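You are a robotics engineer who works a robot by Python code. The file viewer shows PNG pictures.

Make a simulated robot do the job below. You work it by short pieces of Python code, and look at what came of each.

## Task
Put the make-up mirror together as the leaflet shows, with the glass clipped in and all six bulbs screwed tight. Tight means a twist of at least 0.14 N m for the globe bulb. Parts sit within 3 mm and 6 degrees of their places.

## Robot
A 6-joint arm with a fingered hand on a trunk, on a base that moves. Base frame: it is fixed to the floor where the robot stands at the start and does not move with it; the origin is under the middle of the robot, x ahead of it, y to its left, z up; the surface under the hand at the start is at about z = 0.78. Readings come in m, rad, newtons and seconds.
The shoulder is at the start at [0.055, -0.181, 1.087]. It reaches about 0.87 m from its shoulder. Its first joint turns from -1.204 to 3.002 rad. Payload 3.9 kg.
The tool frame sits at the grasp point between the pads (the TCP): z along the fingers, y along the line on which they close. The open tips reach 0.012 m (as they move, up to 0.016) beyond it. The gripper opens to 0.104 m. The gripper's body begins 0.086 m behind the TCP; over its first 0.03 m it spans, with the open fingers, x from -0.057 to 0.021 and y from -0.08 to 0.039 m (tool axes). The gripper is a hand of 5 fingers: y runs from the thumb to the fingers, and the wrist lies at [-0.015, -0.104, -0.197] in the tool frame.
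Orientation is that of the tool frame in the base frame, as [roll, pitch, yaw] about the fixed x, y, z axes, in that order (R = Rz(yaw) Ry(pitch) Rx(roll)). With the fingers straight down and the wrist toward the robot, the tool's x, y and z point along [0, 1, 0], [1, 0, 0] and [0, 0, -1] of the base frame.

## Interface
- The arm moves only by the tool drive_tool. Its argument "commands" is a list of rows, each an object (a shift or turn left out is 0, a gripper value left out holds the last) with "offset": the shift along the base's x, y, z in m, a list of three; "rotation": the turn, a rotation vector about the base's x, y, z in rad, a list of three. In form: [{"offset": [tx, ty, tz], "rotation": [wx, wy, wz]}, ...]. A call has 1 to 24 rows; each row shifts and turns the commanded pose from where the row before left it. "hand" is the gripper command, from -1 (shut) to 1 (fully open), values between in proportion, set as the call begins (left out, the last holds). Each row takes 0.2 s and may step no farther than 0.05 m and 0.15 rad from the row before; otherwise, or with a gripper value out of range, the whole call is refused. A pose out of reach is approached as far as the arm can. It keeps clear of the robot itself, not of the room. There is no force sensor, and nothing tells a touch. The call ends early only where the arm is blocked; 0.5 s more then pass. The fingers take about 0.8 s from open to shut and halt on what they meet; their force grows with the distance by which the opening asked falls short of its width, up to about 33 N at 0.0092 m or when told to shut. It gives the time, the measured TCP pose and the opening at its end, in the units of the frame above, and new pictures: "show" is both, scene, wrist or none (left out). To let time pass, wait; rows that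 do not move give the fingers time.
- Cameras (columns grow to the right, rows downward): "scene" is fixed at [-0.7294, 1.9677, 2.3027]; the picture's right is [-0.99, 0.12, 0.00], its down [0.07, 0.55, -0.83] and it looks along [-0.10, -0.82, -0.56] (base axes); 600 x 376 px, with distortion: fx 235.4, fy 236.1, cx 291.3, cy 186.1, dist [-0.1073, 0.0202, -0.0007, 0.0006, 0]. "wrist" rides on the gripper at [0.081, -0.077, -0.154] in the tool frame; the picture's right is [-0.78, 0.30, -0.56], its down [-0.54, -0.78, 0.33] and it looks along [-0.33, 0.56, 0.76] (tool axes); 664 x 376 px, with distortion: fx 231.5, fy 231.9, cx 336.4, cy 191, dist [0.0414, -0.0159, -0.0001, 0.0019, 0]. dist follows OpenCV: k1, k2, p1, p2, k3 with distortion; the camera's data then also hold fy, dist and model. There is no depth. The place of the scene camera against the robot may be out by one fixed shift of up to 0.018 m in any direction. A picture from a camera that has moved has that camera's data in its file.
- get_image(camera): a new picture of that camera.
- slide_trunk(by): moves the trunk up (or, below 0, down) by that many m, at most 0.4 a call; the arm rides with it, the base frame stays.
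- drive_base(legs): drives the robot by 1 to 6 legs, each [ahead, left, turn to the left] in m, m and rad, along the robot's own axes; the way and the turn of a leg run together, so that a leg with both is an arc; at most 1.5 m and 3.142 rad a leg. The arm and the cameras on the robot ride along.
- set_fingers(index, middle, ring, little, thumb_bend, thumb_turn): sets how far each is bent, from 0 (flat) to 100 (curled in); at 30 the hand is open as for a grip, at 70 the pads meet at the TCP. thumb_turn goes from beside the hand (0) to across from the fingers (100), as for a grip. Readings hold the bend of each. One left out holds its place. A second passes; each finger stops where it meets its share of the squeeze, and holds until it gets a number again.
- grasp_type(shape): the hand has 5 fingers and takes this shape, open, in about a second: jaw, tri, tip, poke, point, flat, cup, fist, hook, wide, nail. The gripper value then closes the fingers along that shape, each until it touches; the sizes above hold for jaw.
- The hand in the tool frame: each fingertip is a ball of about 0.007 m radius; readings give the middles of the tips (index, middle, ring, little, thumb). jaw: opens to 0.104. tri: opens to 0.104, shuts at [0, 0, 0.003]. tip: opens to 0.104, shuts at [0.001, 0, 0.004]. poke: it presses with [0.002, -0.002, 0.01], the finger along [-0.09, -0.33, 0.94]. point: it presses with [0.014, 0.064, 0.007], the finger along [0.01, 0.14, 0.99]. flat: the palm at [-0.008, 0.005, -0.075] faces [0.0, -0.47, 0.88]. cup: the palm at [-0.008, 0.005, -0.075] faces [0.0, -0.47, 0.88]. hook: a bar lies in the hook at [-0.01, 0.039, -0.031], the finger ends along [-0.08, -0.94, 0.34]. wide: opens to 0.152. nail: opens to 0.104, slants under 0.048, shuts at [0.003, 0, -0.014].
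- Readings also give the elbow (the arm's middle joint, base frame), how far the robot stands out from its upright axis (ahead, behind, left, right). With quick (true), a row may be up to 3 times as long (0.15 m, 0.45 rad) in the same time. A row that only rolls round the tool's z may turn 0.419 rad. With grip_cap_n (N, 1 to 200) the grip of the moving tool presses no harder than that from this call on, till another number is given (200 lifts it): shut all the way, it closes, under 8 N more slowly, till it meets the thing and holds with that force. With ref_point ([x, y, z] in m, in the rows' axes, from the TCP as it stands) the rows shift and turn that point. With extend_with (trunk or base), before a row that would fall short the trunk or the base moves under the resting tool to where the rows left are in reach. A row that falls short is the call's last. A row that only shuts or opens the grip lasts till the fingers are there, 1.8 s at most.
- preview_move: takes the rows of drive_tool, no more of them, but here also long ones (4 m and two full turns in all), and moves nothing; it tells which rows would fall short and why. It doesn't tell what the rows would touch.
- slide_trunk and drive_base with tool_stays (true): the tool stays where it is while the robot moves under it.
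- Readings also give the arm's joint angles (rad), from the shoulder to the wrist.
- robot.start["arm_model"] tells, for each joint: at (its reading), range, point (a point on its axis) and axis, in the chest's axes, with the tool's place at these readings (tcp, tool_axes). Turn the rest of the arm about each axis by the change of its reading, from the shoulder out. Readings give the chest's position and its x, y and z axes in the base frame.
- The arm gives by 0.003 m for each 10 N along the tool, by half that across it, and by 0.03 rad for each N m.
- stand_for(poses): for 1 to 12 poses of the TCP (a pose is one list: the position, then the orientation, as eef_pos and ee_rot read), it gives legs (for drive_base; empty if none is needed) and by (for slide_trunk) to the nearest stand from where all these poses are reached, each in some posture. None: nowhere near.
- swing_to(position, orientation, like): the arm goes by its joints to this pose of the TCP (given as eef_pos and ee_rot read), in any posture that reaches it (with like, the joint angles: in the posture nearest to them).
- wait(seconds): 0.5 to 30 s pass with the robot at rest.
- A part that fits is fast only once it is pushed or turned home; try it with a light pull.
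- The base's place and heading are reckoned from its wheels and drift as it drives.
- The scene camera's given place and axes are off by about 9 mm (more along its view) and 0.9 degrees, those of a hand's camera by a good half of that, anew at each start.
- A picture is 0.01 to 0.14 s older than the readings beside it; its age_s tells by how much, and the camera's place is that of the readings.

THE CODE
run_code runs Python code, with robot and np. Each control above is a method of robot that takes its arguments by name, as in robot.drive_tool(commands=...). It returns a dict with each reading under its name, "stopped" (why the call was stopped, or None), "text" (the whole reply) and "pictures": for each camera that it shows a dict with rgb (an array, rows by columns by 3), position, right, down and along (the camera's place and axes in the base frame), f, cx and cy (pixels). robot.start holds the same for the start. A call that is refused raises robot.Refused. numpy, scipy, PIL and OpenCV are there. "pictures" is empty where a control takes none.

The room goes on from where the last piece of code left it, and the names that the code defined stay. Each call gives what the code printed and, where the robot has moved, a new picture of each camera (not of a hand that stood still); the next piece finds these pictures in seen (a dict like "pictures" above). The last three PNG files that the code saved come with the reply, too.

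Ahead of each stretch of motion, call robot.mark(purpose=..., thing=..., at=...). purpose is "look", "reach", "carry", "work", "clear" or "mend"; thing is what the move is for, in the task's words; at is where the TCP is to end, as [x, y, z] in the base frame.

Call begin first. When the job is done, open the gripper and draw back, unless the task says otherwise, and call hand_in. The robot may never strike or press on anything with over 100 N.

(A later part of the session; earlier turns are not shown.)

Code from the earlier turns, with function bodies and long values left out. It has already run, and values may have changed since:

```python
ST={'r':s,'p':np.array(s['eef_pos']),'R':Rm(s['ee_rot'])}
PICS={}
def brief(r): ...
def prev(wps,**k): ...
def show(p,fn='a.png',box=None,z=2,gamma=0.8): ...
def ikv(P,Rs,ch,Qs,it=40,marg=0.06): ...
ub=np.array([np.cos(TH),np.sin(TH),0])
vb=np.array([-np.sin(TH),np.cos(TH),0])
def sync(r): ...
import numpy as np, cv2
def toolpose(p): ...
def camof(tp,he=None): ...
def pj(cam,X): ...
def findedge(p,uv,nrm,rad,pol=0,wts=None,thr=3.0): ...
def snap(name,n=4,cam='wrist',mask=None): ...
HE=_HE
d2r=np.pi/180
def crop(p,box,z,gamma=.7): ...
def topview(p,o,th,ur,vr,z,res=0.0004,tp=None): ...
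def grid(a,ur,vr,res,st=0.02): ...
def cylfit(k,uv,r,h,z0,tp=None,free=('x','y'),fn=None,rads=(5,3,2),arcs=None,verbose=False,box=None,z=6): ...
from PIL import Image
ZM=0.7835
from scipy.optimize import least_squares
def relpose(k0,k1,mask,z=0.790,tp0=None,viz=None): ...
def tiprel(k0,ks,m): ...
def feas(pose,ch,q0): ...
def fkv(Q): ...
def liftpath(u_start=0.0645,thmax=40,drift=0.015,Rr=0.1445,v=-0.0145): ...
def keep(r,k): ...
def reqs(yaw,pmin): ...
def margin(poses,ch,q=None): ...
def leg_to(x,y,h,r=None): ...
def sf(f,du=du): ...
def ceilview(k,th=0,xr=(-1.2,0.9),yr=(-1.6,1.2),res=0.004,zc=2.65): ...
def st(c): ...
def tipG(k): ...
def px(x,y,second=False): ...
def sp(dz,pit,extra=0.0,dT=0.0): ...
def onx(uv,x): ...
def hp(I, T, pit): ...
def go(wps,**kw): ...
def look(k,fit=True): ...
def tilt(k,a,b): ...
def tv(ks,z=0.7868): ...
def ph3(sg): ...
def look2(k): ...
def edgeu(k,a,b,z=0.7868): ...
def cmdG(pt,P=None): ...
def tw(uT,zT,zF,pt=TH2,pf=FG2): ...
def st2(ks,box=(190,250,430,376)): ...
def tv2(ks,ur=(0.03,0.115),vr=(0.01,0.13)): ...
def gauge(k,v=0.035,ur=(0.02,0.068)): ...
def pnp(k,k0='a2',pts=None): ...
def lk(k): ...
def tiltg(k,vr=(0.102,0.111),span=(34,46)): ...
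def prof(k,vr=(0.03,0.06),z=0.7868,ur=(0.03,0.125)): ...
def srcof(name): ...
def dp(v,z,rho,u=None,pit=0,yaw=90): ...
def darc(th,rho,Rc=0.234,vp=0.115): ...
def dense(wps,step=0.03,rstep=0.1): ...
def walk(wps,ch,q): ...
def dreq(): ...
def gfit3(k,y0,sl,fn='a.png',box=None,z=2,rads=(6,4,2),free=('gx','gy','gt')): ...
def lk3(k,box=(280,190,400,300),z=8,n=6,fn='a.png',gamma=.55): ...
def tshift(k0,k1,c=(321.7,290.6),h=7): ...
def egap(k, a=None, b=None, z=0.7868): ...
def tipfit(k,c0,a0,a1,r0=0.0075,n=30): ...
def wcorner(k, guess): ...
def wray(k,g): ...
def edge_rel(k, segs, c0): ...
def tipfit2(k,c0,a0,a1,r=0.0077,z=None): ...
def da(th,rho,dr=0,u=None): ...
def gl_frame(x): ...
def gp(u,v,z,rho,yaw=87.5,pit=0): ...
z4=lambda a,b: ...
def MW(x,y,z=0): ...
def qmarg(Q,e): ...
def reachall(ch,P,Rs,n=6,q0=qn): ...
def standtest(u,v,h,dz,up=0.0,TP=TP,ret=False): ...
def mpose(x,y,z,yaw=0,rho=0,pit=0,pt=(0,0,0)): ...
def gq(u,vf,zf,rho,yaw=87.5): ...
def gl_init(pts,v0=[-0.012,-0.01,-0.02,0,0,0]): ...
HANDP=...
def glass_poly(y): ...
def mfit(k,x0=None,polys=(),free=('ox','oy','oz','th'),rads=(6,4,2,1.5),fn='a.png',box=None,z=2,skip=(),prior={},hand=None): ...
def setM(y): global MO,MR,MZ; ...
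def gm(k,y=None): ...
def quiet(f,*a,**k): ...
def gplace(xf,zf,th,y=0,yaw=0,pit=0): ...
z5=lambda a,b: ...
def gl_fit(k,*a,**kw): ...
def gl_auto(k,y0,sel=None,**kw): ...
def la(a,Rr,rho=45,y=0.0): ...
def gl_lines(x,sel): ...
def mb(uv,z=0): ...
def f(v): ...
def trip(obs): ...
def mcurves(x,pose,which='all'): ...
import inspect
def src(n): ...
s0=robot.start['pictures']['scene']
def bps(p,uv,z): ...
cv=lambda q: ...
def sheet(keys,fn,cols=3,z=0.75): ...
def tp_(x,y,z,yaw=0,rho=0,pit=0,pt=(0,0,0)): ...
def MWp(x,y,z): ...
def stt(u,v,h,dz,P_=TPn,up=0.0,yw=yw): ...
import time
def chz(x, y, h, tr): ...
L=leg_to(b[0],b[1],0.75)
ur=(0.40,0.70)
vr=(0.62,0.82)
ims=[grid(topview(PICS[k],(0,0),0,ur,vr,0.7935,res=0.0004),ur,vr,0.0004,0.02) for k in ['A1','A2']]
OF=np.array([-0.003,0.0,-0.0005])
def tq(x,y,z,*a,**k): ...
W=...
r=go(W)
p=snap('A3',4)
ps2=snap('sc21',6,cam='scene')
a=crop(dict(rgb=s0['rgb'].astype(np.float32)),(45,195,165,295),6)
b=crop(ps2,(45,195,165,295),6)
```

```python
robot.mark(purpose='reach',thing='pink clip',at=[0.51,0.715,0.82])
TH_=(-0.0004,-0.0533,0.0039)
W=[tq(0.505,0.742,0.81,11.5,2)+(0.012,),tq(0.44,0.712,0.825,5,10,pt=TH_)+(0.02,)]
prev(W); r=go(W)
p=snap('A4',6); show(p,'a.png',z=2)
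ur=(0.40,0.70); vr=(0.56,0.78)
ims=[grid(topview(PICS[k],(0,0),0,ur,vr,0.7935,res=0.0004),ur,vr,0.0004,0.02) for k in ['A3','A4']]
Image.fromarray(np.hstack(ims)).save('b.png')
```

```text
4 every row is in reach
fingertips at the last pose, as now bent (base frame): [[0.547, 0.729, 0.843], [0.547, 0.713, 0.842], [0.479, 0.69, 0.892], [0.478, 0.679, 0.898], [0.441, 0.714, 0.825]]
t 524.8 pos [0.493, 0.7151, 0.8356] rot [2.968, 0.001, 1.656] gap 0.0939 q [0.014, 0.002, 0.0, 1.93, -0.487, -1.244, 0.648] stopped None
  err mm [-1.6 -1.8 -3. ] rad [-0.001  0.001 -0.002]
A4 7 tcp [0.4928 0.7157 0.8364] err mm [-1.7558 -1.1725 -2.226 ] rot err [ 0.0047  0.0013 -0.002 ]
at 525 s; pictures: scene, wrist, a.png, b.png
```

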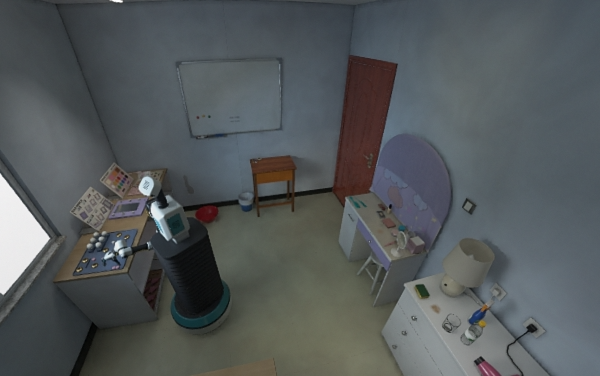

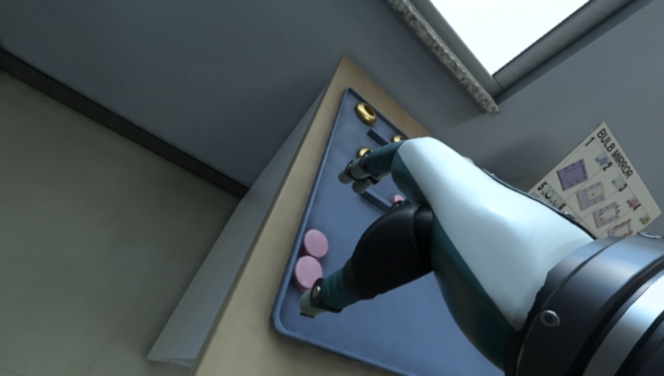

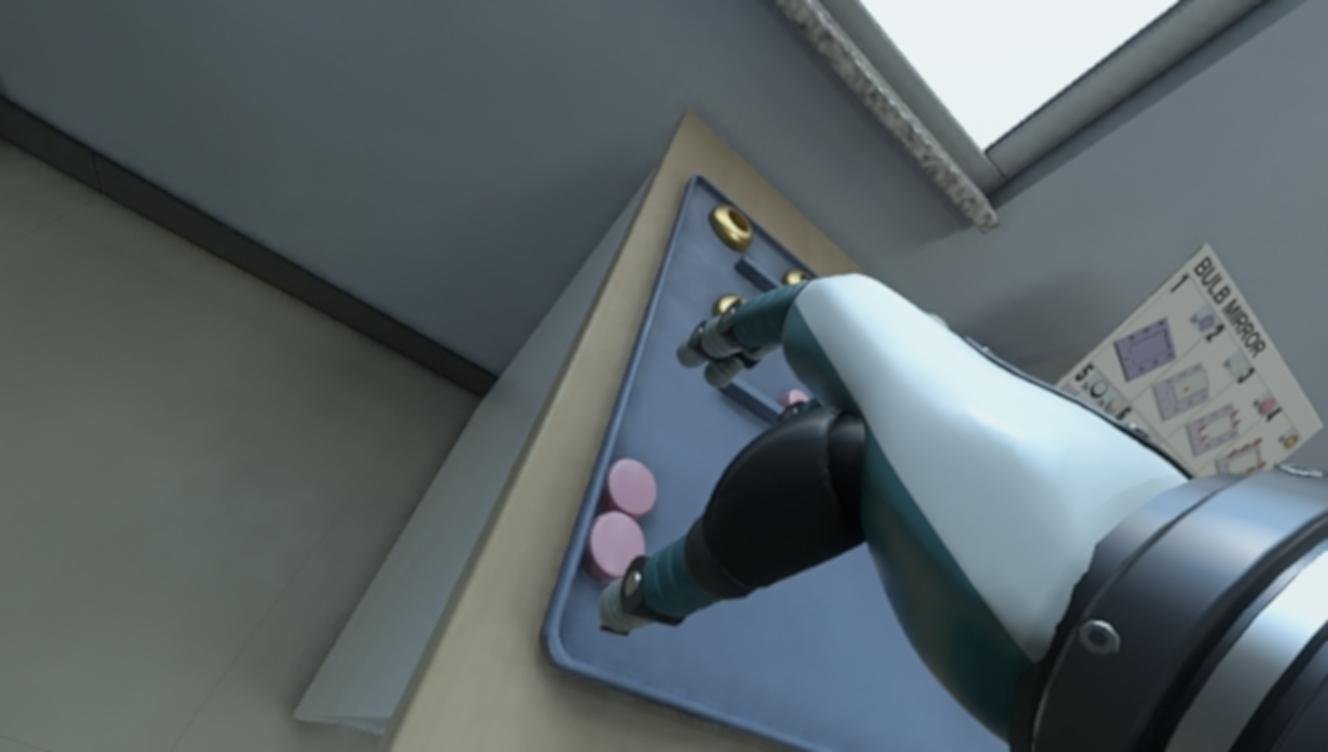

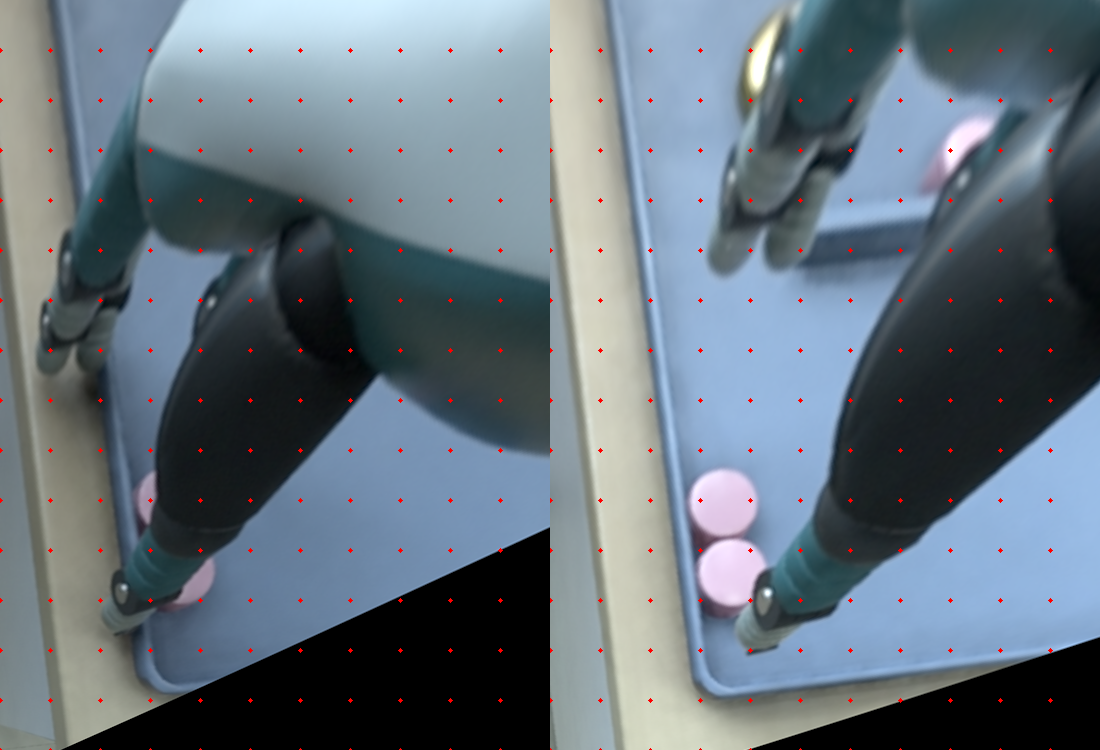

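```python
robot.mark(purpose='mend',thing='pink clips (part them from the rim)',at=[0.54,0.72,0.805])
OF=np.array([-0.0025,-0.0005,-0.0012])
e=np.array([np.cos(0.11),np.sin(0.11)]); a=np.array([0.444,0.7097])
W=[tq(*a,0.803,5,10,pt=TH_)+(0.02,),tq(*a,0.7935,5,10,pt=TH_)+(0.008,),tq(*(a+0.042*e),0.7935,5,10,pt=TH_)+(0.008,)]
prev(W); r=go(W)
p=snap('A5',6); show(p,'a.png',z=2)
ur=(0.42,0.62); vr=(0.62,0.76)
Image.fromarray(grid(topview(p,(0,0),0,ur,vr,0.7935,res=0.0003),ur,vr,0.0003,0.02)).save('b.png')
```

```text
10 every row is in reach
fingertips at the last pose, as now bent (base frame): [[0.591, 0.732, 0.812], [0.593, 0.715, 0.812], [0.525, 0.693, 0.86], [0.523, 0.682, 0.865], [0.486, 0.714, 0.794]]
t 527.3 pos [0.5394, 0.7198, 0.8049] rot [2.968, -0.001, 1.656] gap 0.0928 q [0.096, 0.091, 0.0, 1.721, -0.429, -1.138, 0.726] stopped None
  err mm [-0.4  0.1 -2.9] rad [ 0.001  0.001 -0.002]
A5 7 tcp [0.5395 0.7209 0.8043] err mm [-0.3251  1.158  -3.493 ] rot err [ 0.0052  0.0016 -0.0033]
at 527 s; pictures: scene, wrist, a.png, b.png
```

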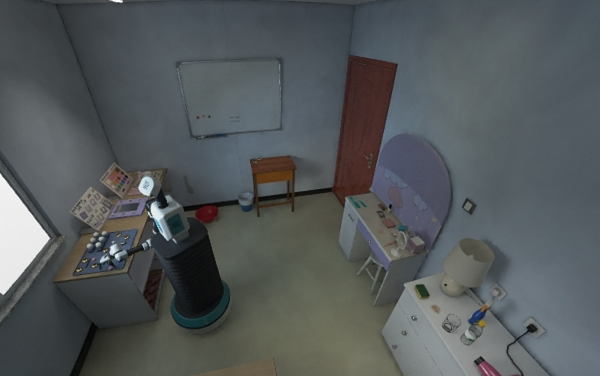

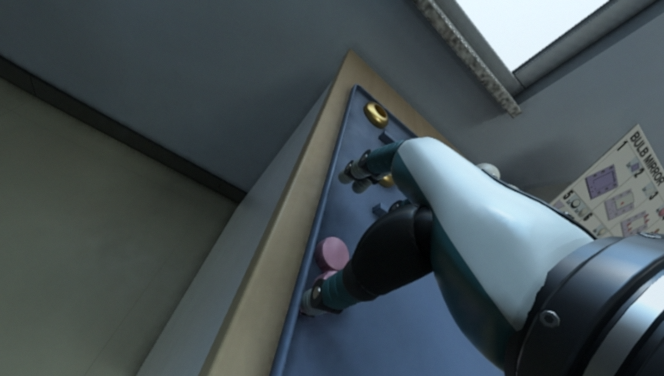

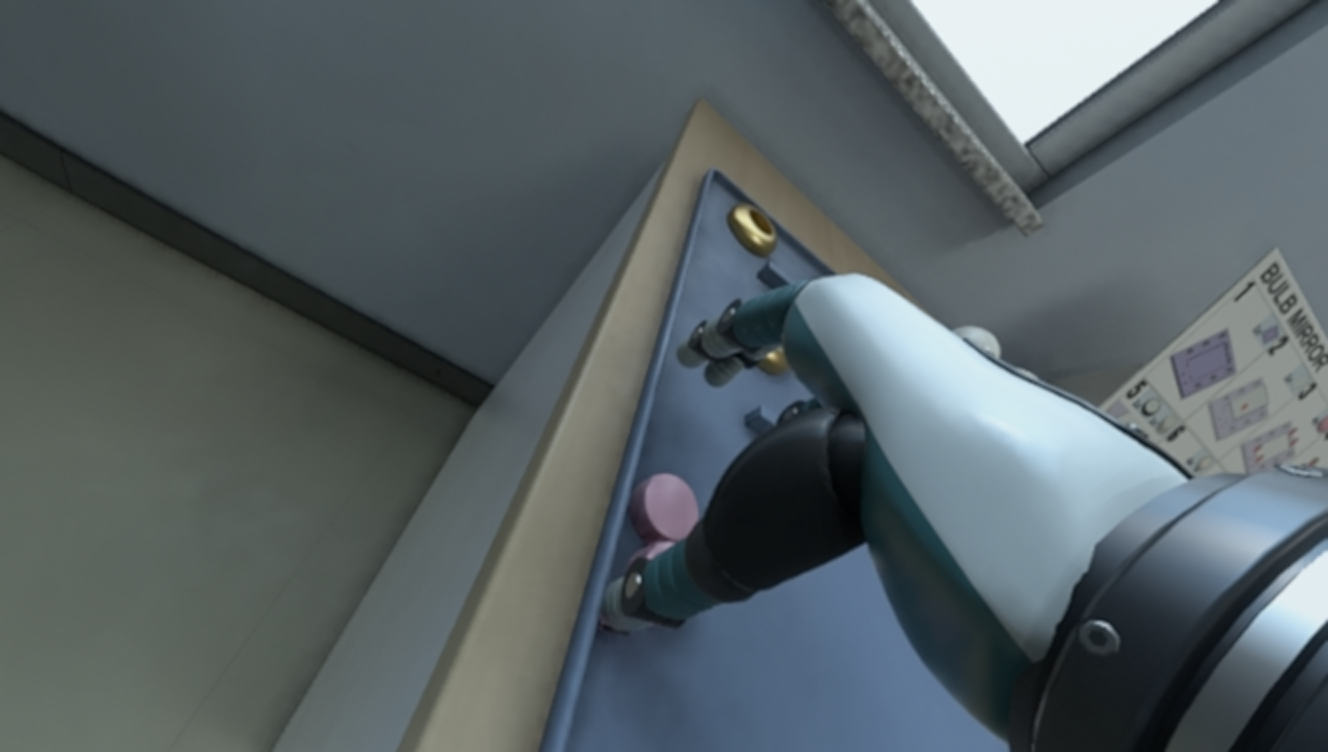

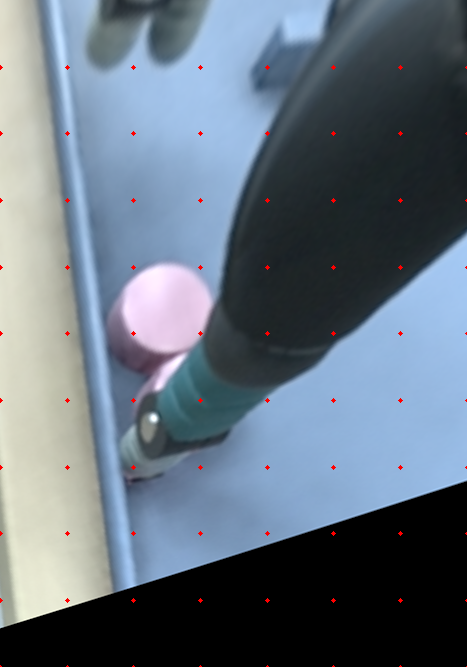

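```python
OF=np.array([-0.0015,0.0,-0.0028])
b=a+0.042*e
dv=lambda L,ang:L*np.array([np.cos(ang*d2r),np.sin(ang*d2r)])
p1=b+0.011*e; p2=p1+dv(0.016,-40); p3=p2+dv(0.022,-68)
W=[tq(*q,0.793,5,10,pt=TH_)+(0.008,) for q in (p1,p2,p3)]+[tq(*(p3+[-0.006,0.004]),0.808,5,8,pt=TH_)+(0.016,),tq(0.52,0.675,0.835,5,2.5)+(0.02,)]
prev(W); r=go(W)
p=snap('A6',6); show(p,'a.png',z=2)
ur=(0.42,0.62); vr=(0.60,0.76)
Image.fromarray(grid(topview(p,(0,0),0,ur,vr,0.7945,res=0.0003),ur,vr,0.0003,0.02)).save('b.png')
```

```text
11 every row is in reach
fingertips at the last pose, as now bent (base frame): [[0.573, 0.687, 0.835], [0.575, 0.67, 0.835], [0.513, 0.649, 0.892], [0.512, 0.637, 0.897], [0.466, 0.67, 0.831]]
t 530.0 pos [0.5194, 0.6757, 0.8363] rot [3.091, -0.003, 1.657] gap 0.0925 q [0.04, 0.239, 0.0, 1.937, -0.197, -1.4, 0.696] stopped None
  err mm [-2.1  0.7 -1.5] rad [ 0.004 -0.007 -0.001]
A6 7 tcp [0.5213 0.6778 0.8349] err mm [-0.2275  2.7992 -2.9424] rot err [ 0.0078 -0.0037 -0.0026]
at 530 s; pictures: scene, wrist, a.png, b.png
```

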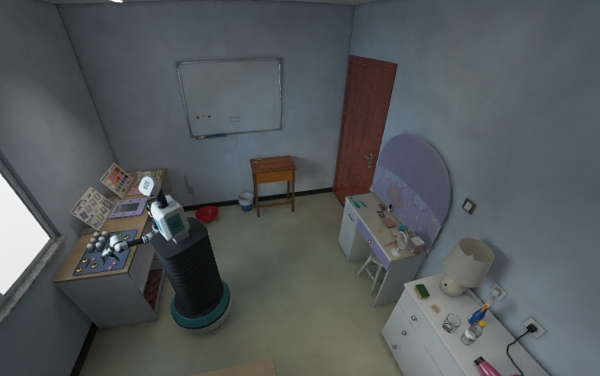

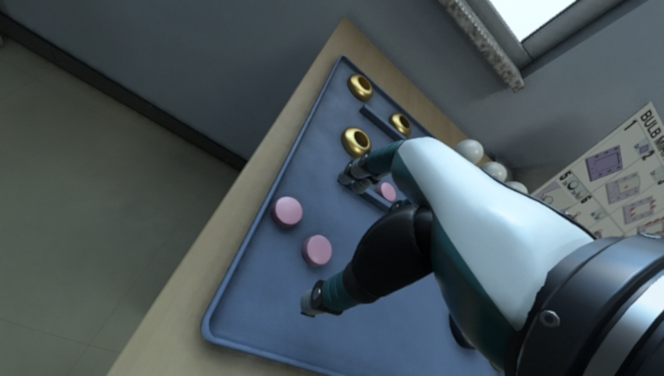

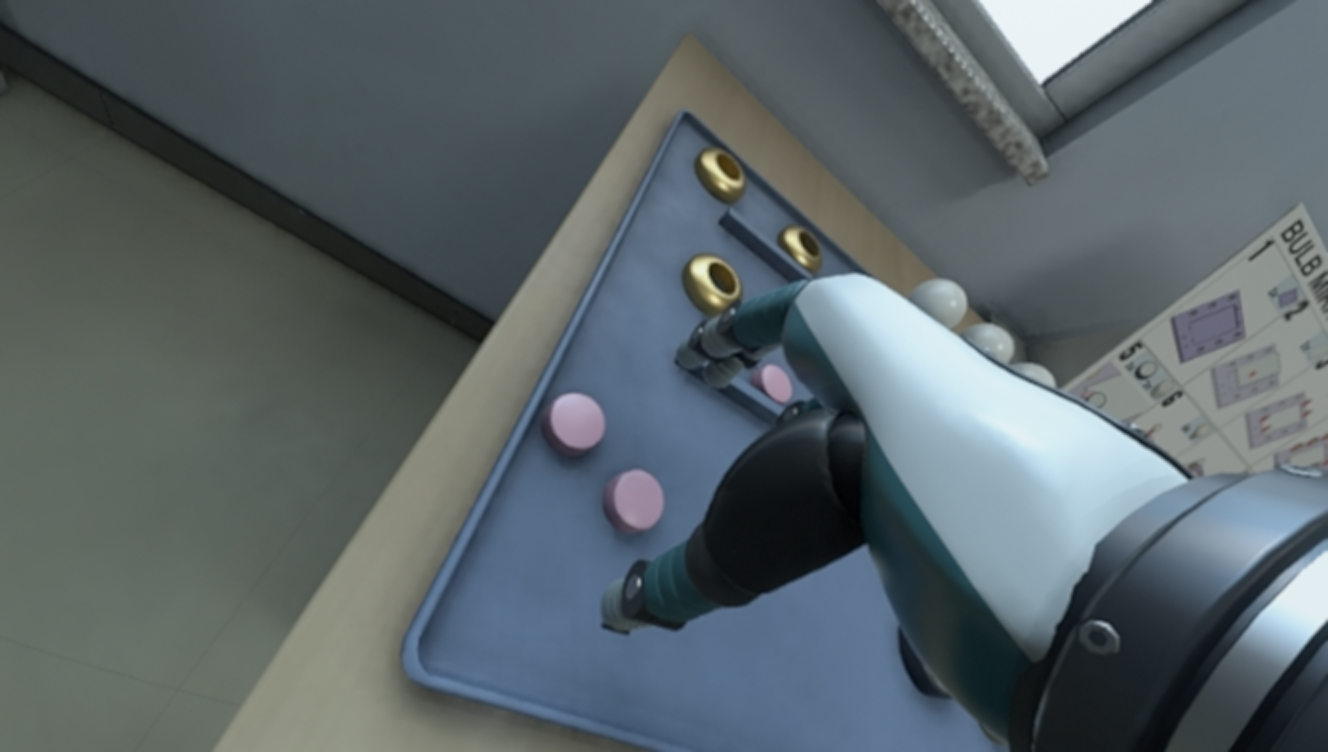

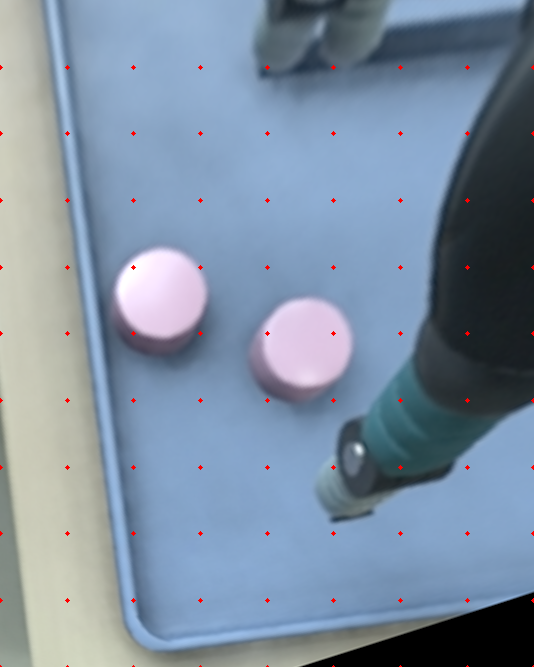

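```python
from scipy.spatial import cKDTree
rng=np.random.default_rng(0); S=[]
for _ in range(12):
    Q=np.zeros((400000,7)); Q[:,0]=rng.uniform(-0.9,1.7,len(Q)); Q[:,1]=rng.uniform(-0.3,1.5,len(Q)); Q[:,3]=rng.uniform(0.3,2.5,len(Q)); Q[:,4]=rng.uniform(-2.0,2.0,len(Q)); Q[:,5]=rng.uniform(-2,-0.3,len(Q)); Q[:,6]=rng.uniform(-3,3,len(Q))
    p_,R_=fkv(Q)[:2]; ok=(R_[:,2,2]<-0.95)&(p_[:,0]>0.1)&(p_[:,2]<-0.1)&(p_[:,2]>-0.65); S.append(np.c_[Q[ok],p_[ok],0.12*R_[ok][:,:,0]])
    if sum(len(s) for s in S)>60000: break
SEED=np.vstack(S); KD=cKDTree(SEED[:,7:]); print(len(SEED))
def iks(P,Rs,ch):
    cp,cR=ch; Pc=(np.array(P)-cp)@cR; Rc=cR.T@np.array(Rs); i=KD.query(np.c_[Pc,0.12*Rc[:,:,0]])[1]
    Q,e=ikv(P,Rs,ch,SEED[i,:7],it=16,marg=0.0); return Q,np.where(Q[:,5]>0,-1,qmarg(Q,e))
rT=dict(ST['r']); print(rT['chest position'],rT['chest axes'],rT['trunk travel left (down, up)'])
def stt(u,v,h,tr,P_,up=0.0,yw=yw,rho=2.5):
    b=u*ub+v*vb; ch=chz(b[0],b[1],h,tr); P=np.repeat(np.array(P_)+[0,0,up],len(yw),0); Rs=np.array([tp_(0,0,0,y,rho)[1] for y in yw]*len(P_))
    Q,m=iks(P,Rs,ch); return m.reshape(len(P_),-1),Q.reshape(len(P_),-1,7)
PT={'c4':(0.517,0.668,0.796),'r6':(0.785,0.70,0.796),'r2':(0.545,0.36,0.796),'r4':(0.79,0.61,0.796),'c1':(0.722,0.605,0.796),
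 'pNR':MWp(-0.1237,-0.0422,0.012),'pFR':MWp(0.1237,-0.0422,0.012),'pFL':MWp(0.1237,0.0422,0.012),'pNL':MWp(-0.1237,0.0422,0.012),'sFR':MWp(0.0985,-0.1145,0.012),'sNR':MWp(-0.0985,-0.1145,0.012),'sFL':MWp(0.0985,0.1145,0.012)}
names=list(PT); TPn=np.array([PT[k] for k in names],float); t0=time.time(); res=[]
for u in [0.06,0.10,0.145]:
 for v in [0.22,0.28,0.34,0.40,0.46]:
  for h in [0.4,0.55,0.7,0.85,1.0]:
   for tr in [0.08,0.15,0.22]:
    m,Q=stt(u,v,h,tr,TPn); res.append((u,v,h,tr,m.max(1)))
print(names,time.time()-t0)
def best(keys,n=4):
    ii=[names.index(k) for k in keys]; rs=sorted(res,key=lambda r:-r[4][ii].min()); print(keys)
    for r_ in rs[:n]: print('  ',r_[:4],r_[4].round(2))
best(names); best(['c4','pNR','pFR','pFL','pNL']); best(['c4','c1','pFR','pFL','pNL']); best(['c4','c1','pFL','pNL','r6','r4']); best(['r4','c1','pFR','pNR','pFL','pNL'])
```

```text
61117
[-0.0608, 0.6266, 1.2458] [[0.7405, 0.6712, -0.0326], [-0.6715, 0.741, 0.0026], [0.0259, 0.02, 0.9995]] [-0.349, 0.108]
['c4', 'r6', 'r2', 'r4', 'c1', 'pNR', 'pFR', 'pFL', 'pNL', 'sFR', 'sNR', 'sFL'] 6.742701053619385
['c4', 'r6', 'r2', 'r4', 'c1', 'pNR', 'pFR', 'pFL', 'pNL', 'sFR', 'sNR', 'sFL']
   (0.145, 0.4, 0.55, 0.08) [-0.2   0.07  0.24  0.25  0.23  0.11  0.21  0.43 -0.18 -0.06 -0.15  0.59]
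   (0.145, 0.4, 0.55, 0.15) [-0.22 -0.13  0.44  0.17  0.22 -0.06 -0.23  0.29  0.31 -0.24 -0.02  0.49]
   (0.145, 0.34, 0.55, 0.15) [-0.28 -0.27  0.44  0.03  0.13  0.22  0.22  0.4   0.36 -0.02  0.14  0.54]
   (0.145, 0.4, 0.7, 0.15) [-0.05  0.14  0.31  0.32  0.4  -0.14 -0.03  0.36 -0.3  -0.14 -0.24  0.53]
['c4', 'pNR', 'pFR', 'pFL', 'pNL']
   (0.145, 0.28, 0.7, 0.22) [-0.02 -0.94  0.48 -0.24  0.06  0.34  0.23  0.37  0.42  0.12  0.35  0.49]
   (0.1, 0.22, 0.7, 0.22) [-0.02 -1.    0.35 -0.78 -0.37  0.49  0.09  0.27  0.6  -0.03  0.57  0.4 ]
   (0.1, 0.22, 0.85, 0.22) [-0.03 -1.53  0.54 -0.44 -0.22  0.2   0.21  0.33  0.38  0.14  0.2   0.45]
   (0.1, 0.28, 0.85, 0.22) [ 0.03 -0.61  0.68 -0.28 -0.12  0.02 -0.05  0.26  0.26 -0.11  0.16  0.42]
['c4', 'c1', 'pFR', 'pFL', 'pNL']
   (0.145, 0.28, 0.7, 0.22) [-0.02 -0.94  0.48 -0.24  0.06  0.34  0.23  0.37  0.42  0.12  0.35  0.49]
   (0.145, 0.28, 0.85, 0.22) [-0.05 -0.47  0.55 -0.15  0.24  0.02  0.28  0.4  -0.02  0.17 -0.35  0.52]
   (0.145, 0.34, 0.7, 0.22) [-0.05 -0.56  0.6  -0.17  0.19  0.11 -0.07  0.28  0.39 -0.23  0.36  0.45]
   (0.145, 0.46, 0.7, 0.08) [ 0.07  0.34  0.13  0.52  0.57 -0.65 -0.08  0.36  0.03 -0.33 -0.54  0.44]
['c4', 'c1', 'pFL', 'pNL', 'r6', 'r4']
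   (0.145, 0.46, 0.7, 0.08) [ 0.07  0.34  0.13  0.52  0.57 -0.65 -0.08  0.36  0.03 -0.33 -0.54  0.44]
   (0.1, 0.4, 0.85, 0.15) [ 0.23  0.03  0.37  0.32  0.49 -0.5  -0.26  0.21 -0.03 -0.42 -0.4   0.43]
   (0.145, 0.46, 0.7, 0.15) [ 0.09  0.26  0.36  0.43  0.5  -0.32 -0.26  0.19 -0.06 -0.49  0.02  0.44]
   (0.1, 0.46, 0.55, 0.08) [-0.04  0.1   0.29  0.29  0.35 -0.16 -0.44 -0.07  0.13 -0.53  0.3   0.39]
['r4', 'c1', 'pFR', 'pNR', 'pFL', 'pNL']
   (0.145, 0.4, 0.4, 0.08) [-0.72 -0.22  0.33  0.04  0.06  0.19  0.05  0.36  0.32 -0.14  0.19  0.54]
   (0.145, 0.34, 0.55, 0.15) [-0.28 -0.27  0.44  0.03  0.13  0.22  0.22  0.4   0.36 -0.02  0.14  0.54]
   (0.145, 0.34, 0.4, 0.08) [-1.08 -0.43  0.28 -0.09 -0.03  0.35  0.3   0.45 -0.    0.2   0.19  0.59]
   (0.145, 0.46, 0.55, 0.08) [-0.08  0.19  0.19  0.35  0.36 -0.11 -0.15  0.3   0.16 -0.53 -0.28  0.53]
at 530 s; pictures: none, as the robot has not moved
```

```python
L=[]
for k,p in PICS.items():
    r_=p.get('r',{})
    if r_.get('shape')=='tri' and 'fingertips' in r_: L.append((r_['finger_gap'],k,r_['bend'],np.array(r_['fingertips'])[[0,1,4]]*1000,r_['eef_pos'][2]))
for g,k,bd,ft,z in sorted(L,key=lambda x:x[0]): print(k,g,bd,ft.round(1).tolist(),z)
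for k,uv in [('A6',(287,210)),('A6',(318,249))]:
    y=cylfit(k,uv,0.0135,0.011,ZM,free=('x','y','r','h'),fn='a.png' if uv[0]<300 else 'b.png',verbose=True)
```

```text
d12 0.0077 [70.0, 77.0, 100.0, 100.0, 66.0, 96.0] [[7.1, 12.1, 1.3], [-11.1, -15.7, -5.0], [12.2, -4.1, -1.8]] 1.0006
d11 0.0085 [72.0, 73.0, 100.0, 100.0, 60.0, 100.0] [[7.1, 4.2, -1.6], [-8.5, -5.1, 0.4], [0.6, -17.1, 2.5]] 0.9663
d10 0.0131 [70.0, 74.0, 100.0, 100.0, 58.0, 100.0] [[7.1, 11.0, 0.3], [-9.4, -6.1, 0.9], [0.9, -18.1, 1.7]] 0.9658
k18 0.0135 [64.0, 67.0, 99.0, 100.0, 62.0, 100.0] [[9.2, 13.9, 4.0], [-10.4, 11.9, 4.8], [-0.8, -17.2, 2.8]] 0.7989
a11 0.026 [57.0, 59.0, 100.0, 100.0, 58.0, 100.0] [[11.0, 23.9, 3.5], [-7.8, 21.2, 4.3], [-3.3, -23.2, 1.6]] 0.8023
a10 0.0285 [56.0, 60.0, 100.0, 100.0, 58.0, 100.0] [[10.2, 24.9, 4.4], [-7.9, 20.1, 2.8], [0.0, -23.1, 1.7]] 0.7953
a9 0.0311 [56.0, 57.0, 100.0, 100.0, 58.0, 100.0] [[9.1, 25.3, 4.3], [-8.3, 25.6, 4.2], [-1.7, -26.6, 3.2]] 0.7982
a8 0.0312 [56.0, 57.0, 100.0, 100.0, 58.0, 100.0] [[8.8, 24.7, 3.7], [-8.3, 25.6, 4.2], [-1.7, -26.6, 3.2]] 0.7963
a7 0.0319 [56.0, 57.0, 100.0, 100.0, 55.0, 100.0] [[9.7, 26.0, 4.6], [-8.6, 23.6, 2.9], [1.0, -27.3, 2.5]] 0.7958
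k12 0.0321 [58.0, 58.0, 100.0, 100.0, 58.0, 100.0] [[9.1, 23.3, 3.0], [-8.4, 22.8, 2.1], [-0.9, -23.3, 1.5]] 0.8004
s10 0.0336 [56.0, 57.0, 95.0, 96.0, 57.0, 100.0] [[7.6, 25.2, 4.0], [-8.5, 23.6, 4.3], [0.8, -25.5, 3.4]] 0.8146
s6 0.0337 [59.0, 58.0, 95.0, 96.0, 57.0, 100.0] [[9.6, 21.9, 3.6], [-8.5, 22.9, 2.9], [0.8, -25.5, 3.4]] 0.8056
s8 0.035 [56.0, 56.0, 95.0, 96.0, 57.0, 100.0] [[8.6, 25.3, 4.7], [-8.6, 25.3, 3.5], [0.8, -25.5, 3.4]] 0.8077
s1 0.0351 [56.0, 57.0, 95.0, 96.0, 57.0, 100.0] [[9.1, 25.1, 3.9], [-9.1, 23.8, 4.1], [0.8, -25.5, 3.4]] 0.8331
s2 0.0351 [56.0, 57.0, 95.0, 96.0, 57.0, 100.0] [[9.1, 25.1, 3.9], [-9.1, 23.8, 4.1], [0.8, -25.5, 3.4]] 0.8147
s3 0.0351 [56.0, 57.0, 95.0, 96.0, 57.0, 100.0] [[9.1, 25.1, 3.9], [-9.1, 23.8, 4.1], [0.8, -25.5, 3.4]] 0.8142
s4 0.0351 [56.0, 57.0, 95.0, 96.0, 57.0, 100.0] [[9.1, 25.1, 3.9], [-9.1, 23.8, 4.1], [0.8, -25.5, 3.4]] 0.8098
s5 0.0351 [57.0, 57.0, 95.0, 96.0, 57.0, 100.0] [[9.1, 25.1, 3.9], [-9.1, 23.8, 4.1], [0.8, -25.5, 3.4]] 0.808
s9 0.0351 [57.0, 57.0, 95.0, 96.0, 57.0, 100.0] [[8.6, 23.9, 3.5], [-8.6, 25.3, 3.5], [0.8, -25.5, 3.4]] 0.8085
sc3 0.0351 [57.0, 57.0, 95.0, 96.0, 57.0, 100.0] [[8.6, 23.9, 3.5], [-8.6, 25.3, 3.5], [0.8, -25.5, 3.4]] 0.8085
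s7 0.0354 [56.0, 55.0, 95.0, 96.0, 57.0, 100.0] [[8.6, 25.3, 4.7], [-8.6, 26.4, 4.2], [0.8, -25.5, 3.4]] 0.8087
k11 0.0356 [56.0, 57.0, 100.0, 100.0, 55.0, 100.0] [[9.6, 25.8, 4.4], [-11.0, 25.2, 4.8], [1.1, -29.7, 3.5]] 0.7974
k13 0.036 [56.0, 59.0, 100.0, 100.0, 55.0, 100.0] [[8.0, 24.5, 3.9], [-8.7, 22.5, 2.8], [-0.2, -30.3, 3.3]] 0.8029
k5 0.0388 [55.0, 56.0, 100.0, 100.0, 55.0, 100.0] [[9.3, 26.8, 4.2], [-8.7, 26.0, 3.0], [1.2, -27.7, 2.7]] 0.8027
k17 0.0401 [55.0, 55.0, 95.0, 96.0, 54.0, 100.0] [[9.0, 27.2, 4.4], [-8.9, 26.8, 4.0], [0.5, -27.5, 2.4]] 0.7967
k16 0.0402 [55.0, 54.0, 95.0, 96.0, 54.0, 100.0] [[9.0, 27.2, 4.4], [-8.9, 26.8, 4.0], [0.5, -27.5, 2.4]] 0.8259
k9 0.0403 [54.0, 55.0, 100.0, 100.0, 55.0, 100.0] [[8.9, 28.3, 2.1], [-8.6, 25.5, 3.0], [0.1, -26.8, 3.3]] 0.8005
k4 0.0406 [54.0, 55.0, 98.0, 99.0, 54.0, 100.0] [[9.4, 28.3, 4.5], [-8.5, 27.2, 3.1], [0.5, -27.7, 3.2]] 0.8
k8 0.0421 [52.0, 54.0, 100.0, 100.0, 54.0, 100.0] [[9.1, 29.7, 3.5], [-8.1, 28.4, 3.3], [0.5, -28.0, 2.9]] 0.7978
k7 0.0424 [54.0, 55.0, 99.0, 100.0, 54.0, 100.0] [[9.2, 28.5, 4.2], [-8.1, 26.4, 4.6], [-0.1, -30.2, 3.3]] 0.797
k15 0.0445 [52.0, 54.0, 95.0, 96.0, 51.0, 100.0] [[9.2, 29.5, 3.9], [-9.7, 28.3, 3.8], [-0.1, -31.1, 2.9]] 0.8461
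k6 0.0539 [50.0, 50.0, 96.0, 96.0, 50.0, 100.0] [[7.9, 34.1, 4.5], [-9.2, 32.8, 2.5], [-0.2, -35.0, 3.2]] 0.7965
k10 0.057 [47.0, 48.0, 96.0, 97.0, 49.0, 100.0] [[8.0, 35.4, 5.2], [-7.7, 36.5, 4.1], [-0.7, -36.1, 2.9]] 0.7972
k14 0.058 [47.0, 48.0, 95.0, 96.0, 48.0, 99.0] [[9.3, 35.8, 4.1], [-8.5, 35.0, 3.9], [1.1, -37.5, 3.4]] 0.8475
k1 0.0627 [46.0, 46.0, 95.0, 96.0, 46.0, 100.0] [[8.6, 38.5, 4.0], [-8.5, 38.7, 3.4], [0.4, -38.8, 3.6]] 0.8494
k2 0.0627 [46.0, 46.0, 95.0, 96.0, 46.0, 100.0] [[8.6, 38.5, 4.0], [-8.5, 38.7, 3.4], [0.4, -38.8, 3.6]] 0.8138
k3 0.0627 [46.0, 46.0, 95.0, 96.0, 46.0, 100.0] [[8.6, 38.5, 4.0], [-8.5, 38.7, 3.4], [0.4, -38.8, 3.6]] 0.7984
a12 0.0671 [45.0, 46.0, 95.0, 96.0, 43.0, 99.0] [[8.8, 39.2, 4.3], [-8.9, 37.7, 4.3], [0.5, -43.8, 2.6]] 0.797
d9 0.0805 [32.0, 56.0, 95.0, 96.0, 33.0, 97.0] [[7.9, 57.3, 2.0], [-8.8, 25.0, 3.5], [-0.4, -61.3, 0.7]] 0.9642
A6 0.0925 [34.0, 34.0, 95.0, 96.0, 35.0, 98.0] [[8.2, 54.5, 4.3], [-9.0, 53.6, 4.4], [0.5, -53.2, 2.5]] 0.8363
A5 0.0928 [34.0, 34.0, 95.0, 96.0, 34.0, 98.0] [[9.0, 53.1, 4.1], [-9.0, 53.6, 4.4], [0.5, -53.2, 2.5]] 0.8049
A4 0.0939 [34.0, 34.0, 95.0, 96.0, 33.0, 98.0] [[9.0, 53.1, 4.1], [-9.0, 53.6, 4.4], [-0.2, -54.8, 2.6]] 0.8356
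A3 0.0941 [33.0, 35.0, 96.0, 97.0, 34.0, 97.0] [[7.6, 55.2, 4.8], [-8.7, 52.7, 3.9], [2.1, -53.3, 3.2]] 0.7963
sc21 0.0941 [33.0, 35.0, 96.0, 97.0, 34.0, 97.0] [[7.6, 55.2, 4.8], [-8.7, 52.7, 3.9], [2.1, -53.3, 3.2]] 0.7963
A2 0.0959 [34.0, 34.0, 95.0, 96.0, 33.0, 98.0] [[7.6, 51.1, 5.1], [-8.5, 54.3, 4.5], [-0.4, -53.3, 3.9]] 0.8699
A1 0.0963 [32.0, 30.0, 95.0, 96.0, 35.0, 97.0] [[9.5, 54.9, 4.1], [-9.5, 59.5, 3.7], [-0.3, -60.0, 1.5]] 1.0343
d8 0.1008 [31.0, 34.0, 95.0, 96.0, 29.0, 97.0] [[9.8, 56.4, 3.0], [-8.8, 53.8, 4.8], [0.4, -60.1, 0.7]] 0.9668
n 48 med|r| 0.079 rms 0.383
  x=531.15(0.28) y=711.97(0.14) r=13.07(0.12) h=12.71(0.54)
n 50 med|r| 0.102 rms 0.247
  x=516.60(0.24) y=668.66(0.22) r=13.14(0.12) h=12.55(0.52)
at 530 s; pictures: a.png, b.png
```

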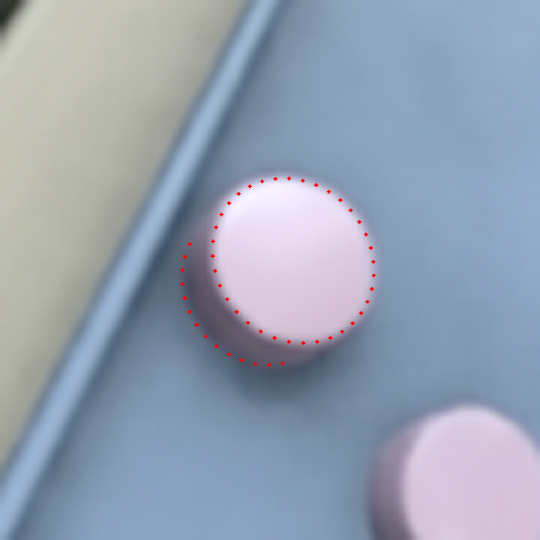

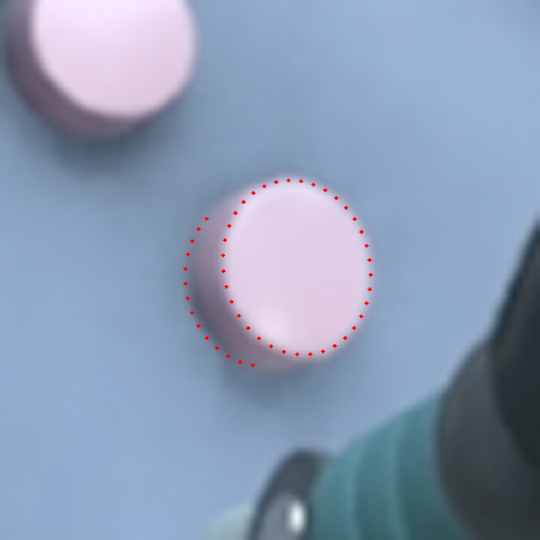

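```python
robot.mark(purpose='reach',thing='pink clip 1',at=[0.531,0.711,0.796])
OF=np.array([-0.0008,0.0022,-0.0024]); GP=(0,0.0015,0.0035)
c=np.array([0.5313,0.7110])
W=[tq(*c,0.815,5,2,pt=GP)+(0.014,),tq(*c,0.800,5,2,pt=GP)+(0.008,),tq(*c,0.7932,5,2,pt=GP)+(0.004,)]
r=go(W,hand=-0.19); print(r['fingertips'])
p=snap('A7',6); show(p,'a.png',box=(260,150,420,310),z=6,gamma=.6)
```

```text
t 531.7 pos [0.5285, 0.7085, 0.7969] rot [3.103, -0.006, 1.657] gap 0.0418 q [0.112, 0.14, 0.0, 1.744, -0.279, -1.278, 0.686] stopped None
  err mm [-2.  -0.2 -2.1] rad [ 0.006 -0.003 -0.001]
[[0.009, 0.0281, 0.0035], [-0.009, 0.0277, 0.004], [-0.0258, -0.007, -0.056], [-0.0359, -0.009, -0.0607], [-0.0001, -0.0288, 0.0031]]
A7 7 tcp [0.5301 0.7109 0.7972] err mm [-0.3688  2.2106 -1.8415] rot err [ 0.0105 -0.0011 -0.0019]
at 532 s; pictures: scene, wrist, a.png
```

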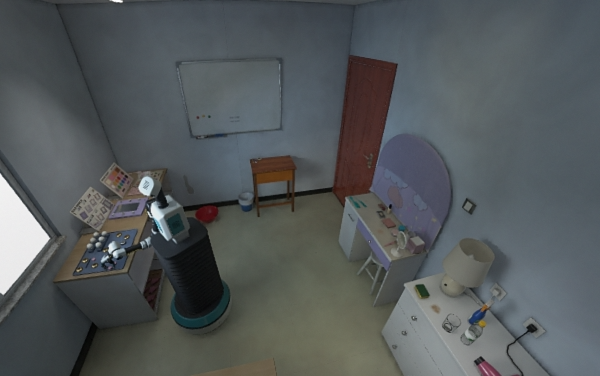

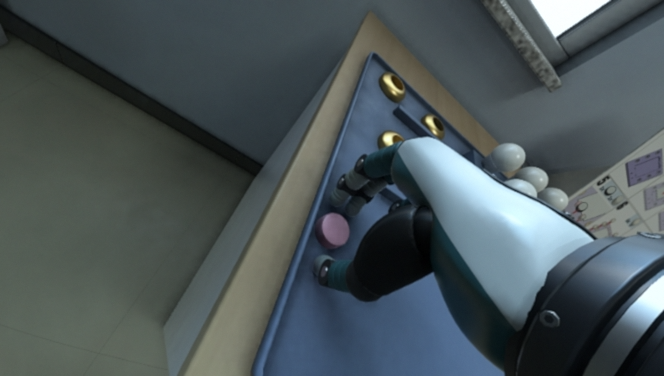

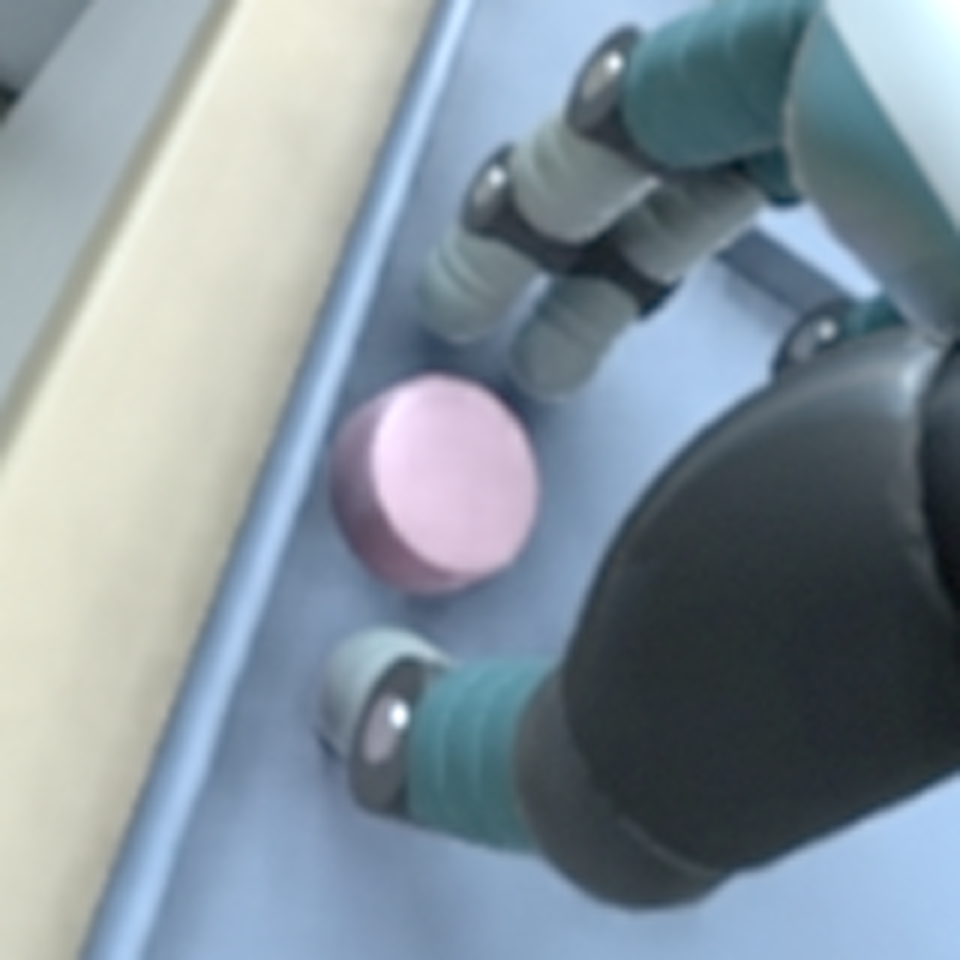

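```python
src('findedge'); src('visible'); src('mcurves'); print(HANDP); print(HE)
```

```text
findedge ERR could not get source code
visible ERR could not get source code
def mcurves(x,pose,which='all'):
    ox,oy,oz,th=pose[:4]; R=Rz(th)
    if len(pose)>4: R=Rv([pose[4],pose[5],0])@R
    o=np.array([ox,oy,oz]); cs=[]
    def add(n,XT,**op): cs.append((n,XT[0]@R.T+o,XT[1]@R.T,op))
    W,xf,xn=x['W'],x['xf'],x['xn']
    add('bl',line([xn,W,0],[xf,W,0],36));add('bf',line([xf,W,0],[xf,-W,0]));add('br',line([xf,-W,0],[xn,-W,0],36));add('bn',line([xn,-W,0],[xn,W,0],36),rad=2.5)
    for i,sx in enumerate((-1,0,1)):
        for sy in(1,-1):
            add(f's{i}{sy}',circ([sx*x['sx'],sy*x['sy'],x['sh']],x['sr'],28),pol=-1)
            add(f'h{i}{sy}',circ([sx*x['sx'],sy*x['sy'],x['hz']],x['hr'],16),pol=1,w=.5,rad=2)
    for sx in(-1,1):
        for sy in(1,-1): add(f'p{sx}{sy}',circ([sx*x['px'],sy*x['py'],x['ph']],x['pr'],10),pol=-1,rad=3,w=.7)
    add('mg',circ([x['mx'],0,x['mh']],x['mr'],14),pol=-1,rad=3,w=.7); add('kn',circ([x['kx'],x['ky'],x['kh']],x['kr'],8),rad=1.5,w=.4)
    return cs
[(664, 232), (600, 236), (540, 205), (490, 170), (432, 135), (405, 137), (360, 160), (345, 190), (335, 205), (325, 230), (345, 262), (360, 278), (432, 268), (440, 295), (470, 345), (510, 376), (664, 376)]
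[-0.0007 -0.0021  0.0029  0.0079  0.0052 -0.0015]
at 532 s; pictures: none, as the robot has not moved
```

```python
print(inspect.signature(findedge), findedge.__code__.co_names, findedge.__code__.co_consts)
from scipy.ndimage import map_coordinates, gaussian_filter
def silh(cam,c,R,r,h,f,n=48,ph=None):
    """outline of a rounded cylinder (centre c, axes R, radius r, height h, fillet f); returns X,T,normal"""
    c=np.array(c,float); d=c-cam[0]; d/=np.linalg.norm(d); ax=R[:,2]
    e1=cam[1][0]-d*(cam[1][0]@d); e1/=np.linalg.norm(e1); e2=np.cross(d,e1)
    th=2*np.pi*(np.arange(n)+.5)/n if ph is None else ph
    T=-np.sin(th)[:,None]*e1+np.cos(th)[:,None]*e2; X=np.tile(c,(len(th),1))
    for _ in range(4):
        N=np.cross(T,X-cam[0]); N/=np.linalg.norm(N,axis=1,keepdims=True); na=N@ax; Nh=N-na[:,None]*ax; Nh/=np.linalg.norm(Nh,axis=1,keepdims=True)+1e-12
        X=c+(r-f)*Nh+np.sign(na)[:,None]*(h/2-f)*ax+f*N
    return X,T,N
def sides(cam,c,R,r,h,f,n=4):
    c=np.array(c,float); ax=R[:,2]; v=cam[0]-c; vh=v-(v@ax)*ax; L=np.linalg.norm(vh); a=vh/L; b=np.cross(ax,a); cs=r/L; sn=np.sqrt(1-cs*cs)
    z=np.linspace(-1,1,n+2)[1:-1]*(h/2-f); X=[];T=[];N=[]
    for s in (1,-1):
        nn=cs*a+s*sn*b; X.append(c+r*nn+z[:,None]*ax); N.append(np.tile(nn,(n,1))); T.append(np.tile(ax,(n,1)))
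    return np.vstack(X),np.vstack(T),np.vstack(N)
def outline(cam,c,R,r,h,f,n=48):
    a=silh(cam,c,R,r,h,f,n); b=sides(cam,c,R,r,h,f); return [np.vstack([x,y]) for x,y in zip(a,b)]
def chan(p,kind):
    a=p['rgb'].astype(float)+8; s=a.sum(2)
    if kind=='pink': return 300*(a[...,0]-0.5*a[...,1]-0.5*a[...,2])/s
    if kind=='gold': return 150*(a[...,0]-a[...,2])/s
    if kind=='lum': return 60*np.log(s)
    if kind=='dark': return -60*np.log(s)
def edges(I,uv,n,rad,thr):
    s=np.arange(-rad-1,rad+1.01,0.25); t=np.c_[-n[:,1],n[:,0]]; pr=0
    for o in(-0.6,0,0.6):
        q=uv[:,None]+s[None,:,None]*n[:,None]+o*t[:,None]; pr=pr+map_coordinates(I,[q[...,1],q[...,0]],order=3,mode='nearest',prefilter=False)/3
    g=(pr[:,:-4]-pr[:,4:]); sc=s[2:-2]; g2=g*np.exp(-0.5*(sc/(1.5*rad))**2); i=g2.argmax(1); ii=np.clip(i,1,len(sc)-2); r_=np.arange(len(i))
    a,b,c=g[r_,ii-1],g[r_,ii],g[r_,ii+1]; d=np.clip(0.5*(a-c)/np.minimum(a-2*b+c,-1e-9),-1,1)
    ok=(b>thr)&(i==ii); return uv+(sc[ii]+0.25*d)[:,None]*n,ok,b
def ofit(x0,free,views,rads=(4,2.5,1.5),thr=1.0,prior={},verbose=True):
    """views: (pic, f(x)->(cam,[(X,N,kind,use)])): bright side of 'kind' lies against N"""
    def mk(v): y=dict(x0); y.update({k:x0[k]+1e-3*a for k,a in zip(free,v)}); return y
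    v=np.zeros(len(free)); IM={}
    for rad in rads:
        obs=[]
        for p,f in views:
            cam,cs=f(mk(v)); o=[]
            for X,N,kind,use in cs:
                key=(id(p),kind)
                if key not in IM: IM[key]=chan(p,kind)
                uv=pj(cam,X); ray=X-cam[0]; T=np.cross(N,ray); T/=np.linalg.norm(T,axis=1,keepdims=True); tt=pj(cam,X+1e-4*T)-uv; tt/=np.linalg.norm(tt,axis=1,keepdims=True); n=np.c_[tt[:,1],-tt[:,0]]
                n*=np.sign(((pj(cam,X+1e-4*N)-uv)*n).sum(1))[:,None]
                e,ok,g=edges(IM[key],uv,n,rad,thr); ok&=(uv[:,0]>2)&(uv[:,0]<661)&(uv[:,1]>2)&(uv[:,1]<373)
                if use is not None: ok&=use(uv,X)
                o.append((e,n,ok))
            obs.append(o)
        def res(v,pr=True):
            y=mk(v); out=[]
            for (p,f),o in zip(views,obs):
                cam,cs=f(y)
                for c,(e,n,ok) in zip(cs,o): out.append(((pj(cam,c[0])-e)*n).sum(1)[ok])
            if pr:
                for k,(m,sg) in prior.items(): out.append(np.full(16,0.25*0.25*(y[k]-m)/sg))
            return np.concatenate(out)
        sol=least_squares(res,v,loss='soft_l1' if rad>2 else 'cauchy',f_scale=0.3,max_nfev=20); v=sol.x
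    y=mk(v); rr=res(v,False); ofit.obs=obs
    try: sd=np.sqrt(np.diag(np.linalg.inv(sol.jac.T@sol.jac)))*0.25
    except Exception: sd=v*np.nan
    if verbose: print('n',len(rr),'med',np.median(np.abs(rr)).round(3),' '.join(f'{k}={y[k]*1000:.2f}({s:.2f})' for k,s in zip(free,sd)))
    return y
def odraw(p,cam,cs,obs=None,z=8,half=36,gamma=.6):
    uv=np.vstack([pj(cam,c[0]) for c in cs]); m=((uv.min(0)+uv.max(0))/2).astype(int); m=np.clip(m,half,[664-half,376-half]); box=(m[0]-half,m[1]-half,m[0]+half,m[1]+half)
    a=np.ascontiguousarray(crop(p,box,z,gamma))
    for u in uv: q=(u-box[:2]+.5)*z-.5; cv2.circle(a,(int(q[0]*16),int(q[1]*16)),24,(255,0,0),-1,cv2.LINE_AA,4)
    for e,n,ok in (obs or []):
        for u in e[ok]: q=(u-box[:2]+.5)*z-.5; cv2.circle(a,(int(q[0]*16),int(q[1]*16)),16,(0,255,0),-1,cv2.LINE_AA,4)
    return a
def mkview(k,i):
    cam=camof(toolpose(PICS[k]))
    def f(x):
        X,T,N=outline(cam,[x[f'x{i}'],x[f'y{i}'],ZM+x['h']/2+x[f'z{i}']],np.eye(3),x['r'],x['h'],x['f']); return cam,[(X,N,'pink',None)]
    return PICS[k],f
L=[('A6',0.5313,0.7117),('A6',0.5166,0.6687),('A7',0.531,0.712),('A4',0.4995,0.7108),('A5',0.528,0.7098)]
x0=dict(r=0.014,h=0.012,f=0.001)
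for i,(k,x,y) in enumerate(L): x0.update({f'x{i}':x,f'y{i}':y,f'z{i}':0})
V=[mkview(k,i) for i,(k,_,_) in enumerate(L)]
y=ofit(x0,[k for k in x0],V,prior={f'z{i}':(0,0.001) for i in range(len(L))})
Image.fromarray(np.hstack([odraw(p,*f(y),o,z=6,half=28) for (p,f),o in zip(V,ofit.obs)])).save('a.png')
```

```text
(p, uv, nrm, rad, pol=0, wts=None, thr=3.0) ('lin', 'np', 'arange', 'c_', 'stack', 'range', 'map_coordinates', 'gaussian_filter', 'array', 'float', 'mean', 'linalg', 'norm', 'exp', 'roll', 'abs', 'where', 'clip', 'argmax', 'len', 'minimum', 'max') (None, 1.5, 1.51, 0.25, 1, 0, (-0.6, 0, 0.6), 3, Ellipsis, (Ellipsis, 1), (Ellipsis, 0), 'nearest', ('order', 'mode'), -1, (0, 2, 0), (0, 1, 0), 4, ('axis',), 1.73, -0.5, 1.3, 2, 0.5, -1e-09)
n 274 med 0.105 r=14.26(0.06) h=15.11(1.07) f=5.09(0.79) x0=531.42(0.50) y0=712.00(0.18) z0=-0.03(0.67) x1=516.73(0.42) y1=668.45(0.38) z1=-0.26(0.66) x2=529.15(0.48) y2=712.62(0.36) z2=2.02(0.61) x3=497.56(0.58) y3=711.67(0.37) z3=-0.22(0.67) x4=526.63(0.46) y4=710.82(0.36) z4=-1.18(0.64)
at 532 s; pictures: a.png
```

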